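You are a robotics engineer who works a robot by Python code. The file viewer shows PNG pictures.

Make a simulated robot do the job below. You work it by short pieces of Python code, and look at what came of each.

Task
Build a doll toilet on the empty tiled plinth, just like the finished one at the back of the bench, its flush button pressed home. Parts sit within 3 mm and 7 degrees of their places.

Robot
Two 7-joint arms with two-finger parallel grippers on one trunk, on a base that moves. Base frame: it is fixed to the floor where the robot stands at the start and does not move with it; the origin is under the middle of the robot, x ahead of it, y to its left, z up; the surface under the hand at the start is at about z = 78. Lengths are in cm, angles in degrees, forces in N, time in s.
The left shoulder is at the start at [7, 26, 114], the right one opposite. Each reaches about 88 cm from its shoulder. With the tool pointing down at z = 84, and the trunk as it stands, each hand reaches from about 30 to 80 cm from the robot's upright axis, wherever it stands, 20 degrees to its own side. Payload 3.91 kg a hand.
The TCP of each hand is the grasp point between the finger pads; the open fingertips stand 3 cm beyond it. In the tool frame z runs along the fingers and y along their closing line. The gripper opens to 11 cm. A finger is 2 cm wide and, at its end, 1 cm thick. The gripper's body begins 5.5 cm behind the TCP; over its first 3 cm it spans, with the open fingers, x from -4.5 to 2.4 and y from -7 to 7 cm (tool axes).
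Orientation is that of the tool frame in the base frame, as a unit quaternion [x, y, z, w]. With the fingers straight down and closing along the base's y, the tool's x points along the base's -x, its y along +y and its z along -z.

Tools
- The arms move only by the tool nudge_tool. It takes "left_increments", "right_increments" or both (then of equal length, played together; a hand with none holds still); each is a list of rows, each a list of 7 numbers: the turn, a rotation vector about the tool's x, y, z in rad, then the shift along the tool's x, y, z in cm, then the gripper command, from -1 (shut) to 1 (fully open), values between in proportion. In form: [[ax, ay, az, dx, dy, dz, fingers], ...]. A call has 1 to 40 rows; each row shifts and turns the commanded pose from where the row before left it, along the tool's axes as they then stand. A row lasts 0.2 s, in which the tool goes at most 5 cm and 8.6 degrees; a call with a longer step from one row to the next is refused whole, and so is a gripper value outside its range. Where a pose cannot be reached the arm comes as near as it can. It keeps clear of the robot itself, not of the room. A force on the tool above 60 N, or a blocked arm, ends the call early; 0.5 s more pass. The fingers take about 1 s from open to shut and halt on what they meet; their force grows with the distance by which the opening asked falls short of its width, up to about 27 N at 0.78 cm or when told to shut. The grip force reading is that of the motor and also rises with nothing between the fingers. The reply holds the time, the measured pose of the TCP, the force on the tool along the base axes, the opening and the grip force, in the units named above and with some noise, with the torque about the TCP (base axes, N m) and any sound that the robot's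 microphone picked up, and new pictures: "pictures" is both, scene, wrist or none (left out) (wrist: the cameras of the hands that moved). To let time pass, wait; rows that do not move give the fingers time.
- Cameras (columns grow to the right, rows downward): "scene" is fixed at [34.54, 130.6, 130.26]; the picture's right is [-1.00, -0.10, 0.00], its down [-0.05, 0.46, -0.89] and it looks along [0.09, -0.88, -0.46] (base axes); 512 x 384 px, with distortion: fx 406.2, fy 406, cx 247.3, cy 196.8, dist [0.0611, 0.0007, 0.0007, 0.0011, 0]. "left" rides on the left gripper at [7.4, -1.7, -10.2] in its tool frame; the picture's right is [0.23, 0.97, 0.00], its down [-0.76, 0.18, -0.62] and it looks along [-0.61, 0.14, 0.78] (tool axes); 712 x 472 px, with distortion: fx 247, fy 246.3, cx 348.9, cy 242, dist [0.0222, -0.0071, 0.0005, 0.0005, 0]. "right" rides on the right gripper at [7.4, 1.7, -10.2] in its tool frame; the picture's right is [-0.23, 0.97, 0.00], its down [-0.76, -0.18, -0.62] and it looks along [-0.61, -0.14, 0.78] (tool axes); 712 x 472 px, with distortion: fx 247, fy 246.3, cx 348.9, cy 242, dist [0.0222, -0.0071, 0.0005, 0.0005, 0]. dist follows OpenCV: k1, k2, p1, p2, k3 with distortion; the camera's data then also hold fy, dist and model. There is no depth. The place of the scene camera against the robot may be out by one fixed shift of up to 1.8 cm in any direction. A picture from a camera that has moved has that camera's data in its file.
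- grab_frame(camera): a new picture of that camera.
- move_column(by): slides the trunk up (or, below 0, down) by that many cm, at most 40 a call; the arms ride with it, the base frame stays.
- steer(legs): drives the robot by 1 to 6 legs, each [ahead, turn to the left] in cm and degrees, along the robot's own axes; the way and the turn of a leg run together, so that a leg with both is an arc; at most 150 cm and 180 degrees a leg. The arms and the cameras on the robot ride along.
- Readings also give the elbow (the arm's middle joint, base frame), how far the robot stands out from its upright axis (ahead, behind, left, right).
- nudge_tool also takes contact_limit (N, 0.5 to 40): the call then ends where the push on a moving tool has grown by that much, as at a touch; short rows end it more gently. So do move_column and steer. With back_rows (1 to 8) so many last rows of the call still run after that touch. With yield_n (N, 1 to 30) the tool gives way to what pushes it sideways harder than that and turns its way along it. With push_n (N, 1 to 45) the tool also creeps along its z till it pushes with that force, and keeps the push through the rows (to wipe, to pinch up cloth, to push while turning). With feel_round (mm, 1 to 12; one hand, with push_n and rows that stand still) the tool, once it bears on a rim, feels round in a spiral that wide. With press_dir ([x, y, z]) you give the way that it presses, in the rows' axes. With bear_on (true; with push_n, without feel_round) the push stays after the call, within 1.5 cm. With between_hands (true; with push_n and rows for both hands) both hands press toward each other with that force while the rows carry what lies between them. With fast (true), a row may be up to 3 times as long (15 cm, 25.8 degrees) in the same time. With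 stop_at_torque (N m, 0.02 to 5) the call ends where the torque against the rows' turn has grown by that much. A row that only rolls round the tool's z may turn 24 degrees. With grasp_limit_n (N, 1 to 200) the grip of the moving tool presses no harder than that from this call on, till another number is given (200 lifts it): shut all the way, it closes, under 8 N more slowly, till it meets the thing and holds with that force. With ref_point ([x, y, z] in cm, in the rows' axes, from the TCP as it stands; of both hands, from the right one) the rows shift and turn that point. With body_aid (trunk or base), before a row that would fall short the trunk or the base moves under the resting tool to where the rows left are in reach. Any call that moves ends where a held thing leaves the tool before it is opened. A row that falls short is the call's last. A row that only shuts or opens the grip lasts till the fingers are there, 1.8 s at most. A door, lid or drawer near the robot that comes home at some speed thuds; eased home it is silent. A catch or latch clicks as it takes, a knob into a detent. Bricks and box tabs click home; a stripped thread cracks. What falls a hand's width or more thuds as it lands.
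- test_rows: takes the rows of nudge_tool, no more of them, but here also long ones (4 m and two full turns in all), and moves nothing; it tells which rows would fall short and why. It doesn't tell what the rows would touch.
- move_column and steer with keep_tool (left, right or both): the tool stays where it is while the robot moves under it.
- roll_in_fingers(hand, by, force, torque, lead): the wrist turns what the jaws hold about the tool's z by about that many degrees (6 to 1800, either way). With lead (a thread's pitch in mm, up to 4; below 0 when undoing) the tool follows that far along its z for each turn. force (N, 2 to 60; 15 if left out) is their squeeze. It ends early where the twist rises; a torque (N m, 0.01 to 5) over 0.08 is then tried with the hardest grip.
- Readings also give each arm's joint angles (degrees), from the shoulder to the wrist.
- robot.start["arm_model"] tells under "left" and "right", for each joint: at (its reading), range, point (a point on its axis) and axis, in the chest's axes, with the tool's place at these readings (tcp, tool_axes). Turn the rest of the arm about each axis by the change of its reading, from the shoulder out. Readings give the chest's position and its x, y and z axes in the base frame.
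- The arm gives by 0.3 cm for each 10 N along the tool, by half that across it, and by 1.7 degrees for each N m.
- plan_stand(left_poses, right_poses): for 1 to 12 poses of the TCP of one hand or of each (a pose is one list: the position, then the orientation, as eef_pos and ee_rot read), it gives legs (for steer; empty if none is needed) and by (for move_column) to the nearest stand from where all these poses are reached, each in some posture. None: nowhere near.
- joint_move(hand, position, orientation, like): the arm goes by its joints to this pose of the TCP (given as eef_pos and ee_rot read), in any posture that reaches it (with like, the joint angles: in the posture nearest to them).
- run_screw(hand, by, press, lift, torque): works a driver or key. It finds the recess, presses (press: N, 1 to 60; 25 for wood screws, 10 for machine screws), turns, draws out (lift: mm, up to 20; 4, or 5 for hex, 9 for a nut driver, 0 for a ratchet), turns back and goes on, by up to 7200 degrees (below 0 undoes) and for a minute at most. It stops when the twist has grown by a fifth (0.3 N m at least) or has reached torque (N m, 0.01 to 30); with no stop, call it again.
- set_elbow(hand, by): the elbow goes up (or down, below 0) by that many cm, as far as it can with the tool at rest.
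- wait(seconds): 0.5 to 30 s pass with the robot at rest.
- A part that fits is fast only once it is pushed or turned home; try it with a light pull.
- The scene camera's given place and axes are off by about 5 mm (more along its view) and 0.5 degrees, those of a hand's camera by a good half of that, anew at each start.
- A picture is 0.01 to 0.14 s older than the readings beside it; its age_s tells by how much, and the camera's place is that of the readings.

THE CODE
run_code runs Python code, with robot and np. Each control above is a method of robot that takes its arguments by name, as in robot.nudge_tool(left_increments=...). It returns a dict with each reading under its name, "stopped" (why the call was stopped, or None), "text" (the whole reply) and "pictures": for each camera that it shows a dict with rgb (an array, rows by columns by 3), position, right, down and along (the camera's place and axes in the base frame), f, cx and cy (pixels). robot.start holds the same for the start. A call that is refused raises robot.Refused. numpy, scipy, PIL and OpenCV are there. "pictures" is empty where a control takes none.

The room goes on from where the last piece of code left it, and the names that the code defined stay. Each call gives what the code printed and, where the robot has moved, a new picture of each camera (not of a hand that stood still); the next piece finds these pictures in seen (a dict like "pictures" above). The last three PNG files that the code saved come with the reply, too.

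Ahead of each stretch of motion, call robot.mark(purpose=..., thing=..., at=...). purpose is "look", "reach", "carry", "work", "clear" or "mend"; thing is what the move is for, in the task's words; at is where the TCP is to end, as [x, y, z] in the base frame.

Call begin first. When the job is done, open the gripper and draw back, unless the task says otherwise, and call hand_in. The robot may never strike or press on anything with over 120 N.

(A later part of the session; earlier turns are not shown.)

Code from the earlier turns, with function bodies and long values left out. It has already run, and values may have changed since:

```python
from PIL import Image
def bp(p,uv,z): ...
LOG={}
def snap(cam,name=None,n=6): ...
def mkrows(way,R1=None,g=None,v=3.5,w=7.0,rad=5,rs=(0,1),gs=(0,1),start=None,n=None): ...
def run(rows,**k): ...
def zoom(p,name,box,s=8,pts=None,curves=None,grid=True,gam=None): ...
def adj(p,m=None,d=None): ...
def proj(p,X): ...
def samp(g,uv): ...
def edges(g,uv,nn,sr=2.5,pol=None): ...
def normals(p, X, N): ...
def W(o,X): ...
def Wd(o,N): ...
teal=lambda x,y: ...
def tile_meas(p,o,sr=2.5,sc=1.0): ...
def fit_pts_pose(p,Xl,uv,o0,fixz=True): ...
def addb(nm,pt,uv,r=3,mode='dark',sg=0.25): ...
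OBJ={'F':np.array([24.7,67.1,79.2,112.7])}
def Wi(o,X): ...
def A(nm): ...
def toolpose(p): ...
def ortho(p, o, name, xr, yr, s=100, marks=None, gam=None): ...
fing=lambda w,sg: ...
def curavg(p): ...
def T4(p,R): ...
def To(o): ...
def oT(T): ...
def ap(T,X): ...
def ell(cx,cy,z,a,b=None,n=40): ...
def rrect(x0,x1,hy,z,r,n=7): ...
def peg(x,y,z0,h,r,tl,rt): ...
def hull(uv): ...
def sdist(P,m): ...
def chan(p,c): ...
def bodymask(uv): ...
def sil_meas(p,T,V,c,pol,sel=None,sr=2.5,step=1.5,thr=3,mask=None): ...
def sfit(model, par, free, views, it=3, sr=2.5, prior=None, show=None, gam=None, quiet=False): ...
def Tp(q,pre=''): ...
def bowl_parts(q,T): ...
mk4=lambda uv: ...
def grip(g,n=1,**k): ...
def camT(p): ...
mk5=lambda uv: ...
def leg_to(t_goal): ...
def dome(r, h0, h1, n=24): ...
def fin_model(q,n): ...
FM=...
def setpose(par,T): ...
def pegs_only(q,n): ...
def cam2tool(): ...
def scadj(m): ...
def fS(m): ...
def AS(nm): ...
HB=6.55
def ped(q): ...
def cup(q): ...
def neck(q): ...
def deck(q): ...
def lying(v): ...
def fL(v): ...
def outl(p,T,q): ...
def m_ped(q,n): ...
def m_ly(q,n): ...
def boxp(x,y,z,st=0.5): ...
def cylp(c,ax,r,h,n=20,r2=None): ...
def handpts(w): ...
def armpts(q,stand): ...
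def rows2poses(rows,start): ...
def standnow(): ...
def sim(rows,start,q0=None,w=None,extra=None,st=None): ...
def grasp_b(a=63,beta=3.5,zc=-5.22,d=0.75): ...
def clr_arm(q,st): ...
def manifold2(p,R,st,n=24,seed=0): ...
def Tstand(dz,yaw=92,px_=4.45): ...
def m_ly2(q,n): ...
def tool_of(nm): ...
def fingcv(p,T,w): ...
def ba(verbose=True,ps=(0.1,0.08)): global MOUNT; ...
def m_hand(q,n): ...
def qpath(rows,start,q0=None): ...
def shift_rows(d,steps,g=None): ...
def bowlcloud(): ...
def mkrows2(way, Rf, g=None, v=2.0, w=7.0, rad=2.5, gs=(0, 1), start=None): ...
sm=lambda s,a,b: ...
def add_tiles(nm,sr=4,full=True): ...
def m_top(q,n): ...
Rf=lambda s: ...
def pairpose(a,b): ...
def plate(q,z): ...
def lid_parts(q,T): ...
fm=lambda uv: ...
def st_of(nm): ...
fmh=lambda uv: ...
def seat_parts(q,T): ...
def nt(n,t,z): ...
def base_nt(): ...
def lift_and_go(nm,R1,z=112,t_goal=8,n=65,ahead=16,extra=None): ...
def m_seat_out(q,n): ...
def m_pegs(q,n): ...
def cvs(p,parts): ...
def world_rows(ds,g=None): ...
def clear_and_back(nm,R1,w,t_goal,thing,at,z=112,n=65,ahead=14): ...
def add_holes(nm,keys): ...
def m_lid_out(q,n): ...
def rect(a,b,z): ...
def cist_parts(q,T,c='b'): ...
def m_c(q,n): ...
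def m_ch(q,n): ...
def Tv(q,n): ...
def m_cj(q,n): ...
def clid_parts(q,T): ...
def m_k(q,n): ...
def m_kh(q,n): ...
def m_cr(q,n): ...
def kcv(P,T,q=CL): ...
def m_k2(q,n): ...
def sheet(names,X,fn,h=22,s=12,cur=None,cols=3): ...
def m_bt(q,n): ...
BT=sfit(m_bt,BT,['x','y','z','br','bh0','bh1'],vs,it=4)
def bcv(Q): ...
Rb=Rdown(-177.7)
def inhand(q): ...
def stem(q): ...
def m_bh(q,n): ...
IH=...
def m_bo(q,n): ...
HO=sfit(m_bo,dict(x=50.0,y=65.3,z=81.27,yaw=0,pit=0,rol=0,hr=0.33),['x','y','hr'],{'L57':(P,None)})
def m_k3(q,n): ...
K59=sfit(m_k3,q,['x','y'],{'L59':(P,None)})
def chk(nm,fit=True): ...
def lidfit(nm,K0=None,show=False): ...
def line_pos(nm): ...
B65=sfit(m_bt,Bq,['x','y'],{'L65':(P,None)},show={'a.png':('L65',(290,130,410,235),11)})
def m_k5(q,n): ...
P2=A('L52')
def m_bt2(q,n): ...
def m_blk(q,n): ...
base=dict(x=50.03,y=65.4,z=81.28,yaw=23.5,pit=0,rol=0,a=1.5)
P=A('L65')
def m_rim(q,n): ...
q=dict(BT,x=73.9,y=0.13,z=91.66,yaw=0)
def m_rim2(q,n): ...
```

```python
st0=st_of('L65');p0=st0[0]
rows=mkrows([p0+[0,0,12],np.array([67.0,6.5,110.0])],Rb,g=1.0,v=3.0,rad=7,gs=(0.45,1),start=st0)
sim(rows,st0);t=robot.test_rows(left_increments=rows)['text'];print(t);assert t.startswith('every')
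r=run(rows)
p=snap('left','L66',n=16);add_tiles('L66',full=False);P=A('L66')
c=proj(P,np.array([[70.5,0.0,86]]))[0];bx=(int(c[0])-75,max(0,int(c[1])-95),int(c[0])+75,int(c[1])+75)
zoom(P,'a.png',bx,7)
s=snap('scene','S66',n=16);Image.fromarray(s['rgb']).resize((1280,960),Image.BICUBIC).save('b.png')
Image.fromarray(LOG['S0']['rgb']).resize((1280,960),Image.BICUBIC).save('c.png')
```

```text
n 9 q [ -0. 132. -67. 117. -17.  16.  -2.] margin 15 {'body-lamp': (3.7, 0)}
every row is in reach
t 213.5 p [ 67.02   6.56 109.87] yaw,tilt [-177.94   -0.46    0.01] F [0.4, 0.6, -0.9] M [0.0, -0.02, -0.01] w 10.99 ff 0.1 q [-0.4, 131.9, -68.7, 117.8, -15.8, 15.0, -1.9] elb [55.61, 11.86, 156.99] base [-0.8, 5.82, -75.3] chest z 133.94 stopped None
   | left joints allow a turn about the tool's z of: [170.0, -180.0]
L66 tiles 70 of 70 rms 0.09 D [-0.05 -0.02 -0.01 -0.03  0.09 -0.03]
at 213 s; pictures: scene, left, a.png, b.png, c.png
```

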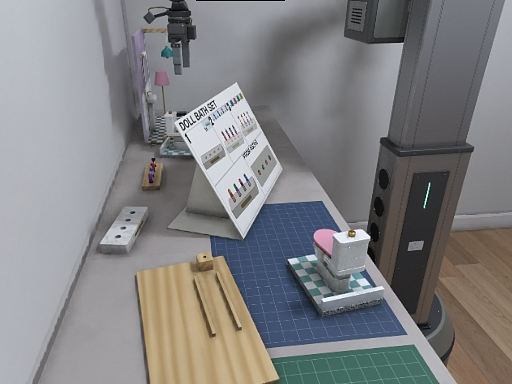

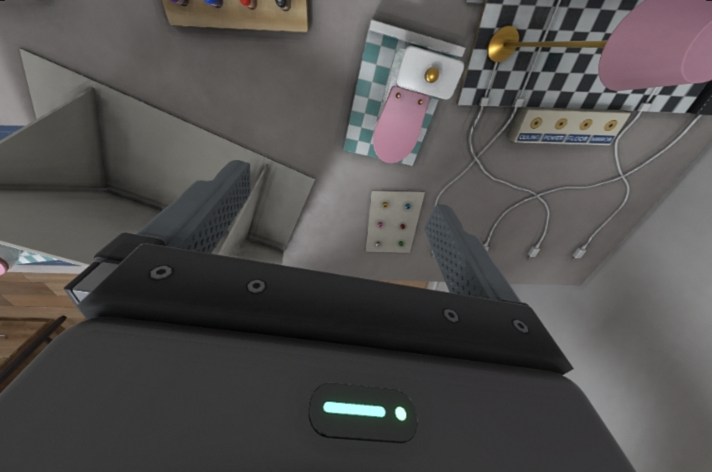

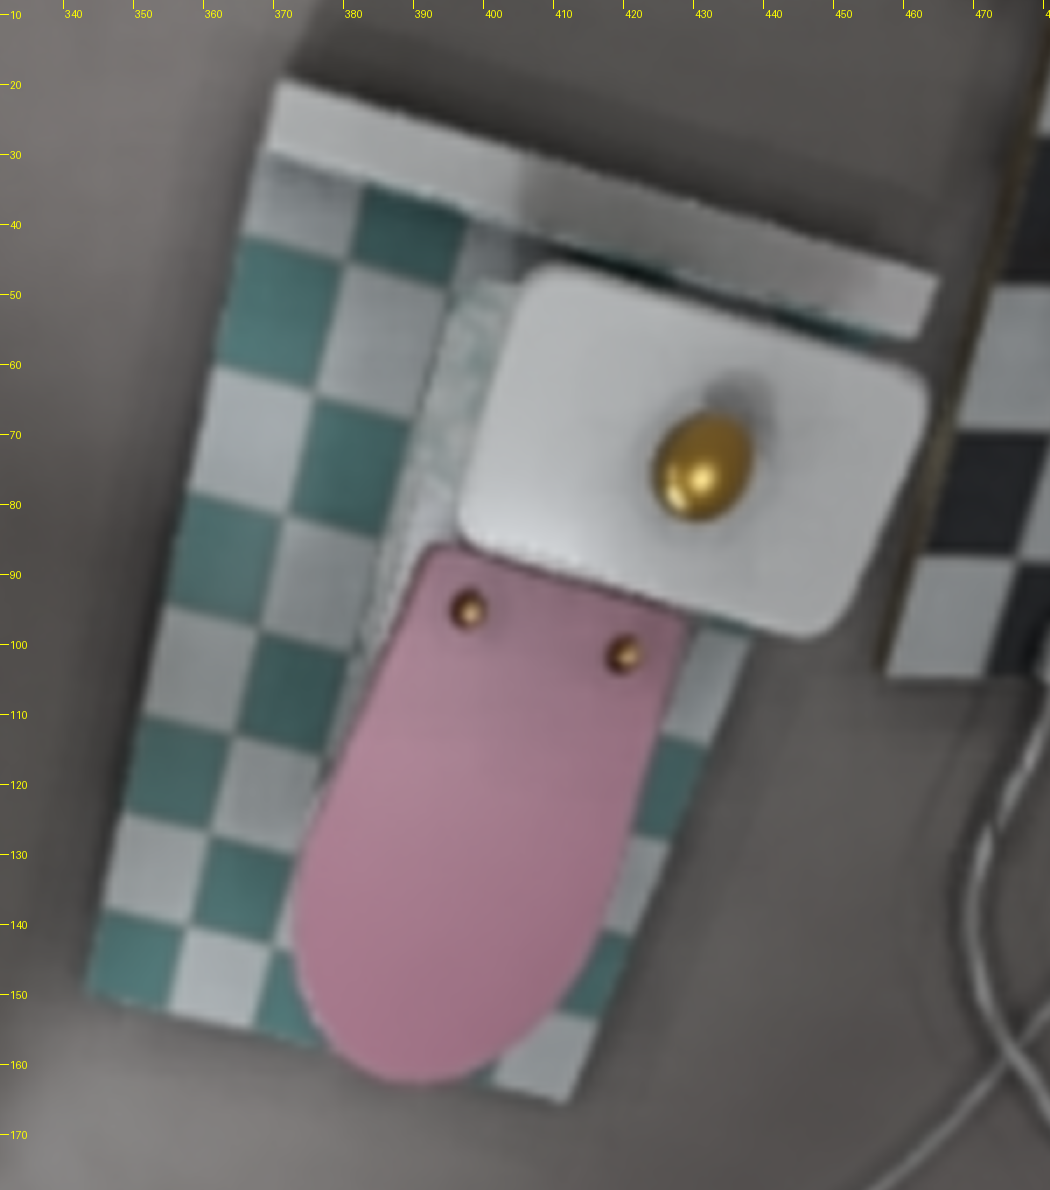

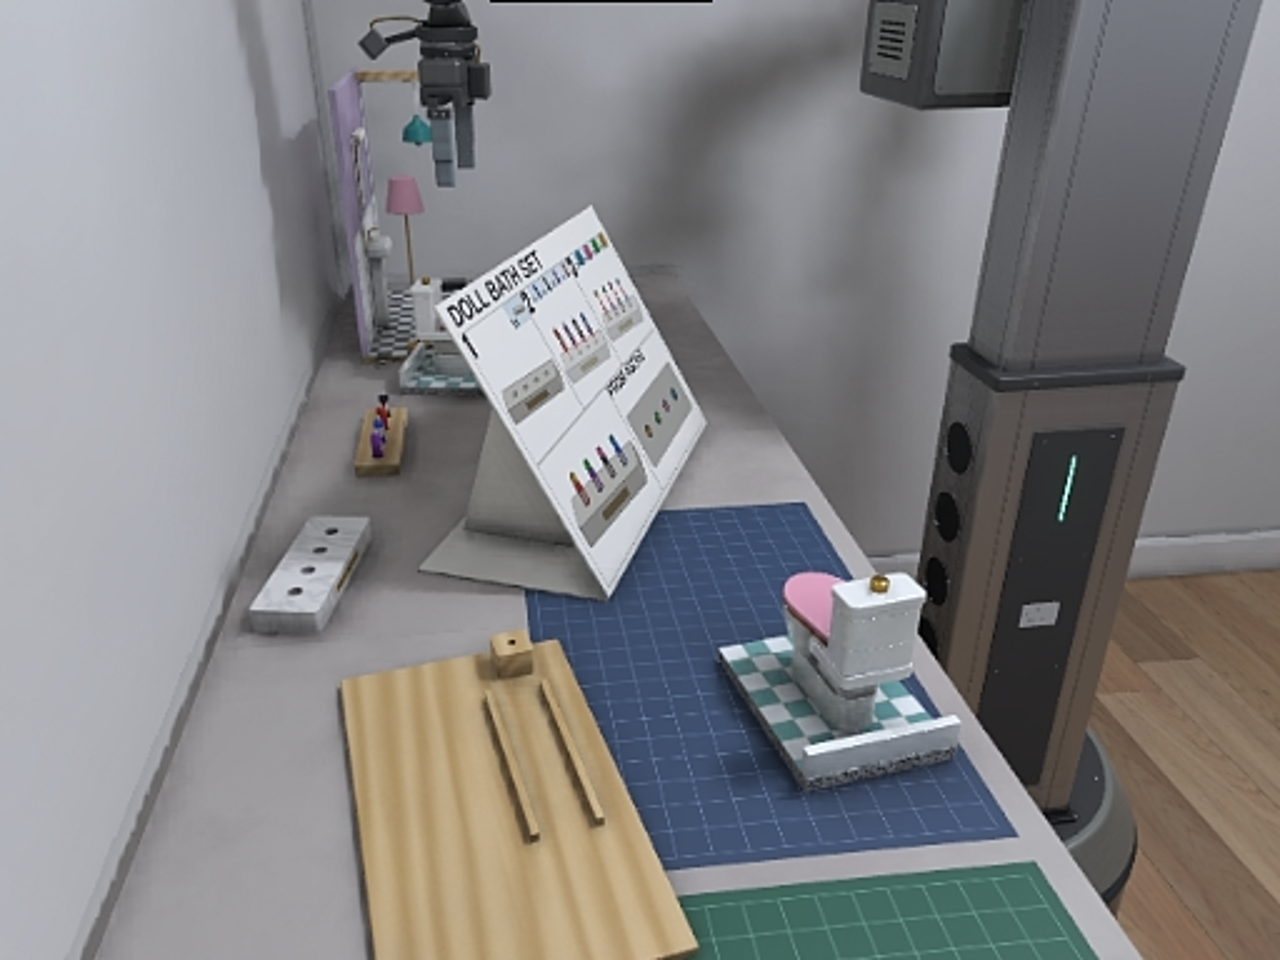

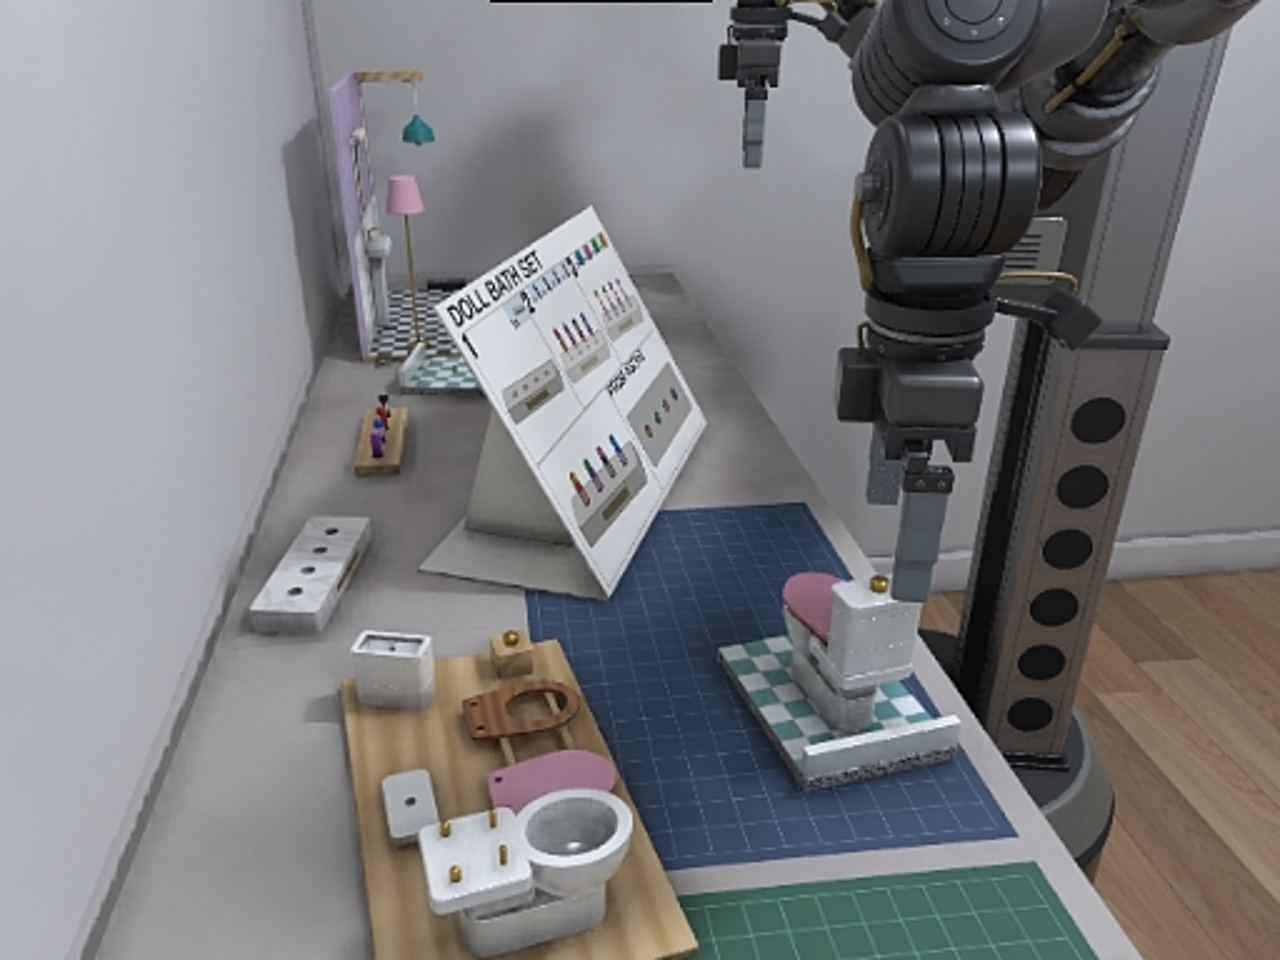

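```python
q=dict(BT,x=73.9,y=0.13,z=91.68,yaw=0,br=0.6,bh0=0.56,bh1=0.33)
b=sfit(m_bt2,q,['x','y','z'],{'L65':(A('L65'),None),'L66':(A('L66'),None)})
E=To(list(OBJ['E'])[:4]);Ei=np.linalg.inv(E)
print('button, plinth frame',ap(Ei,np.array([[b['x'],b['y'],b['z']]])),'model',[round(FM[k],2) for k in('bx','by','bz')])
P=A('L66')
def m_k6(q,n):
    T=Tp(q);V=np.vstack([rrect(-q['a'],q['a'],q['b'],z,q['r']) for z in(-0.06,-q['t'])]);return [(T,V,'y',-1,lambda X:(X[:,1]<-2.4)|((X[:,0]<-1.5)&(X[:,1]<2.2))|((X[:,0]>1.5)&(np.abs(X[:,1])<2.2)))]
k=sfit(m_k6,K59,['x','y','yaw'],{'L66':(P,None)});print('cistern lid',ap(Ei,np.array([[k['x'],k['y'],k['z']]])),'yaw',k['yaw']-OBJ['E'][3])
pins=[bp(P,uv,79.39+HB+1.1) for uv in((398,95),(420,101.3))];pins=ap(Ei,np.array(pins).reshape(2,3));print('pins',pins,'mid',pins.mean(0),'model x',round(FM['hx'],2),'yaw',np.degrees(np.arctan2(-(pins[0,0]-pins[1,0]),pins[0,1]-pins[1,1])))
```

```text
L65 0 37 med 0.04 sd 0.20
   L66 0 27 med -0.08 sd 0.10
{'x': '73.954(0.008)', 'y': '0.169(0.005)', 'z': '91.868(0.017)'}
button, plinth frame [[ 4.71 -0.06 12.47]] model [4.7, -0.0, 12.55]
   L66 0 93 med -0.06 sd 0.11
{'x': '73.974(0.003)', 'y': '0.218(0.006)', 'yaw': '2.023(0.132)'}
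cistern lid [[ 4.74 -0.01 12.27]] yaw -0.6018068423779943
pins [[ 2.01  1.41  7.65]
 [ 1.96 -1.34  7.65]] mid [1.98 0.03 7.65] model x 2.04 yaw -1.0144767607732355
at 213 s; pictures: none, as the robot has not moved
```

```python
def m_k7(q,n):
    if n=='L66': return m_k6(q,n)
    return m_k5(q,n)
k2=sfit(m_k7,k,['x','y','z','yaw'],{'L66':(A('L66'),None),'L65':(A('L65'),None)})
k3=sfit(m_k7,k,['x','y','z','yaw','a','b'],{'L66':(A('L66'),None),'L65':(A('L65'),None)})
def m_bt3(q,n): return m_rim(q,n) if n=='L65' else [(Tp(q),dome(q['br'],q['bh0'],q['bh1']),'b',1,None)]
b2=sfit(m_bt3,b,['x','y','z'],{'L65':(A('L65'),None),'L66':(A('L66'),None)})
def m_bt4(q,n): return [(Tp(q),dome(q['br'],q['bh0'],q['bh1']),'b',1,(lambda X:(X[:,0]<0.45)|(X[:,1]>0.05)) if n=='L65' else None)]
b3=sfit(m_bt4,b,['x','y','z','bh0','bh1','br'],{'L65':(A('L65'),None),'L66':(A('L66'),None)},prior={'bh1':0.1})
# the lid's empty hole, triangulated from views before the button went in
def m_h(q,n): return [(Tp(q),ell(0,0,0,q['hr'],n=24),'y',1,None)]
h=sfit(m_h,K59,['x','y','z','hr'],{n:(A(n),None) for n in('L52','L52u','L58','L59')})
c=proj(P,np.array([[b['x'],b['y'],b['z']]]))[0]
zoom(P,'a.png',(int(c[0])-40,int(c[1])-36,int(c[0])+40,int(c[1])+30),15,curves=kcv(P,Tp(k2),k2)[1:2]+[hull(proj(P,ap(Tp(b3),dome(b3['br'],b3['bh0'],b3['bh1']))))[0]])
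```

```text
L66 0 92 med -0.11 sd 0.13
   L65 0 27 med 0.01 sd 0.08
{'x': '73.972(0.003)', 'y': '0.248(0.007)', 'z': '91.737(0.009)', 'yaw': '2.054(0.130)'}
   L66 0 140 med -0.00 sd 0.39
{'x': '73.446(0.075)', 'y': '16.898(0.953)', 'z': '92.082(1.276)', 'yaw': '1.870(0.297)', 'a': '1.575(0.070)', 'b': '19.487(1.113)'}
   L65 0 24 med -0.09 sd 0.47
   L66 0 32 med -0.06 sd 0.15
{'x': '73.951(0.007)', 'y': '0.154(0.007)', 'z': '91.798(0.026)'}
   L65 0 39 med 0.01 sd 0.32
   L66 0 32 med -0.07 sd 0.15
{'x': '73.952(0.007)', 'y': '0.162(0.005)', 'z': '91.785(0.031)', 'bh0': '0.661(0.039)', 'bh1': '0.323(0.050)', 'br': '0.590(0.005)'}
   L52 0 25 med 0.08 sd 0.21
   L52u 0 18 med -0.11 sd 0.08
   L58 0 15 med -0.11 sd 0.11
   L59 0 21 med 0.01 sd 0.18
{'x': '73.977(0.007)', 'y': '0.087(0.005)', 'z': '91.733(0.017)', 'hr': '0.365(0.003)'}
at 213 s; pictures: a.png
```

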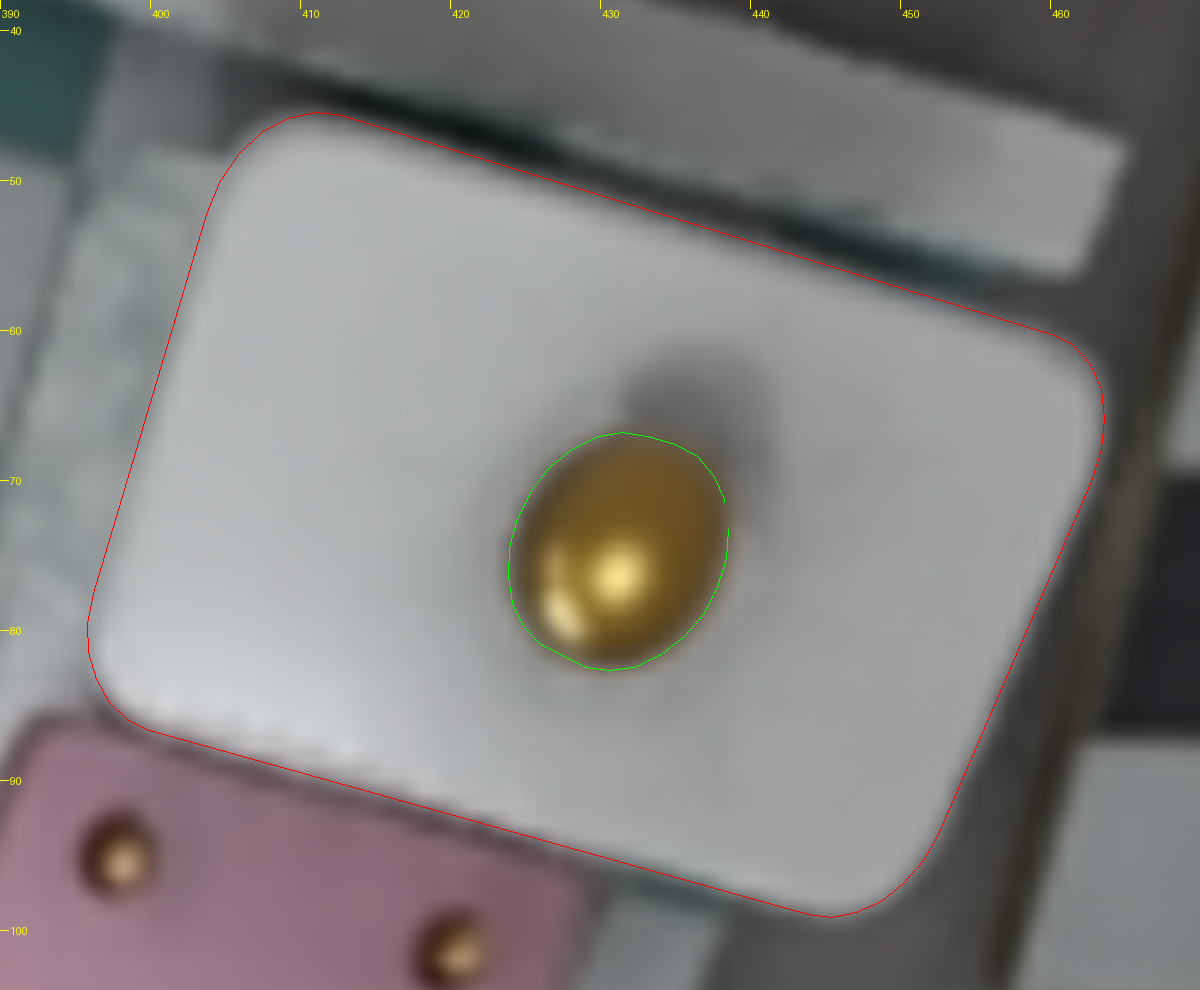

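Request:
hand_in()

```text
Handed in.
```

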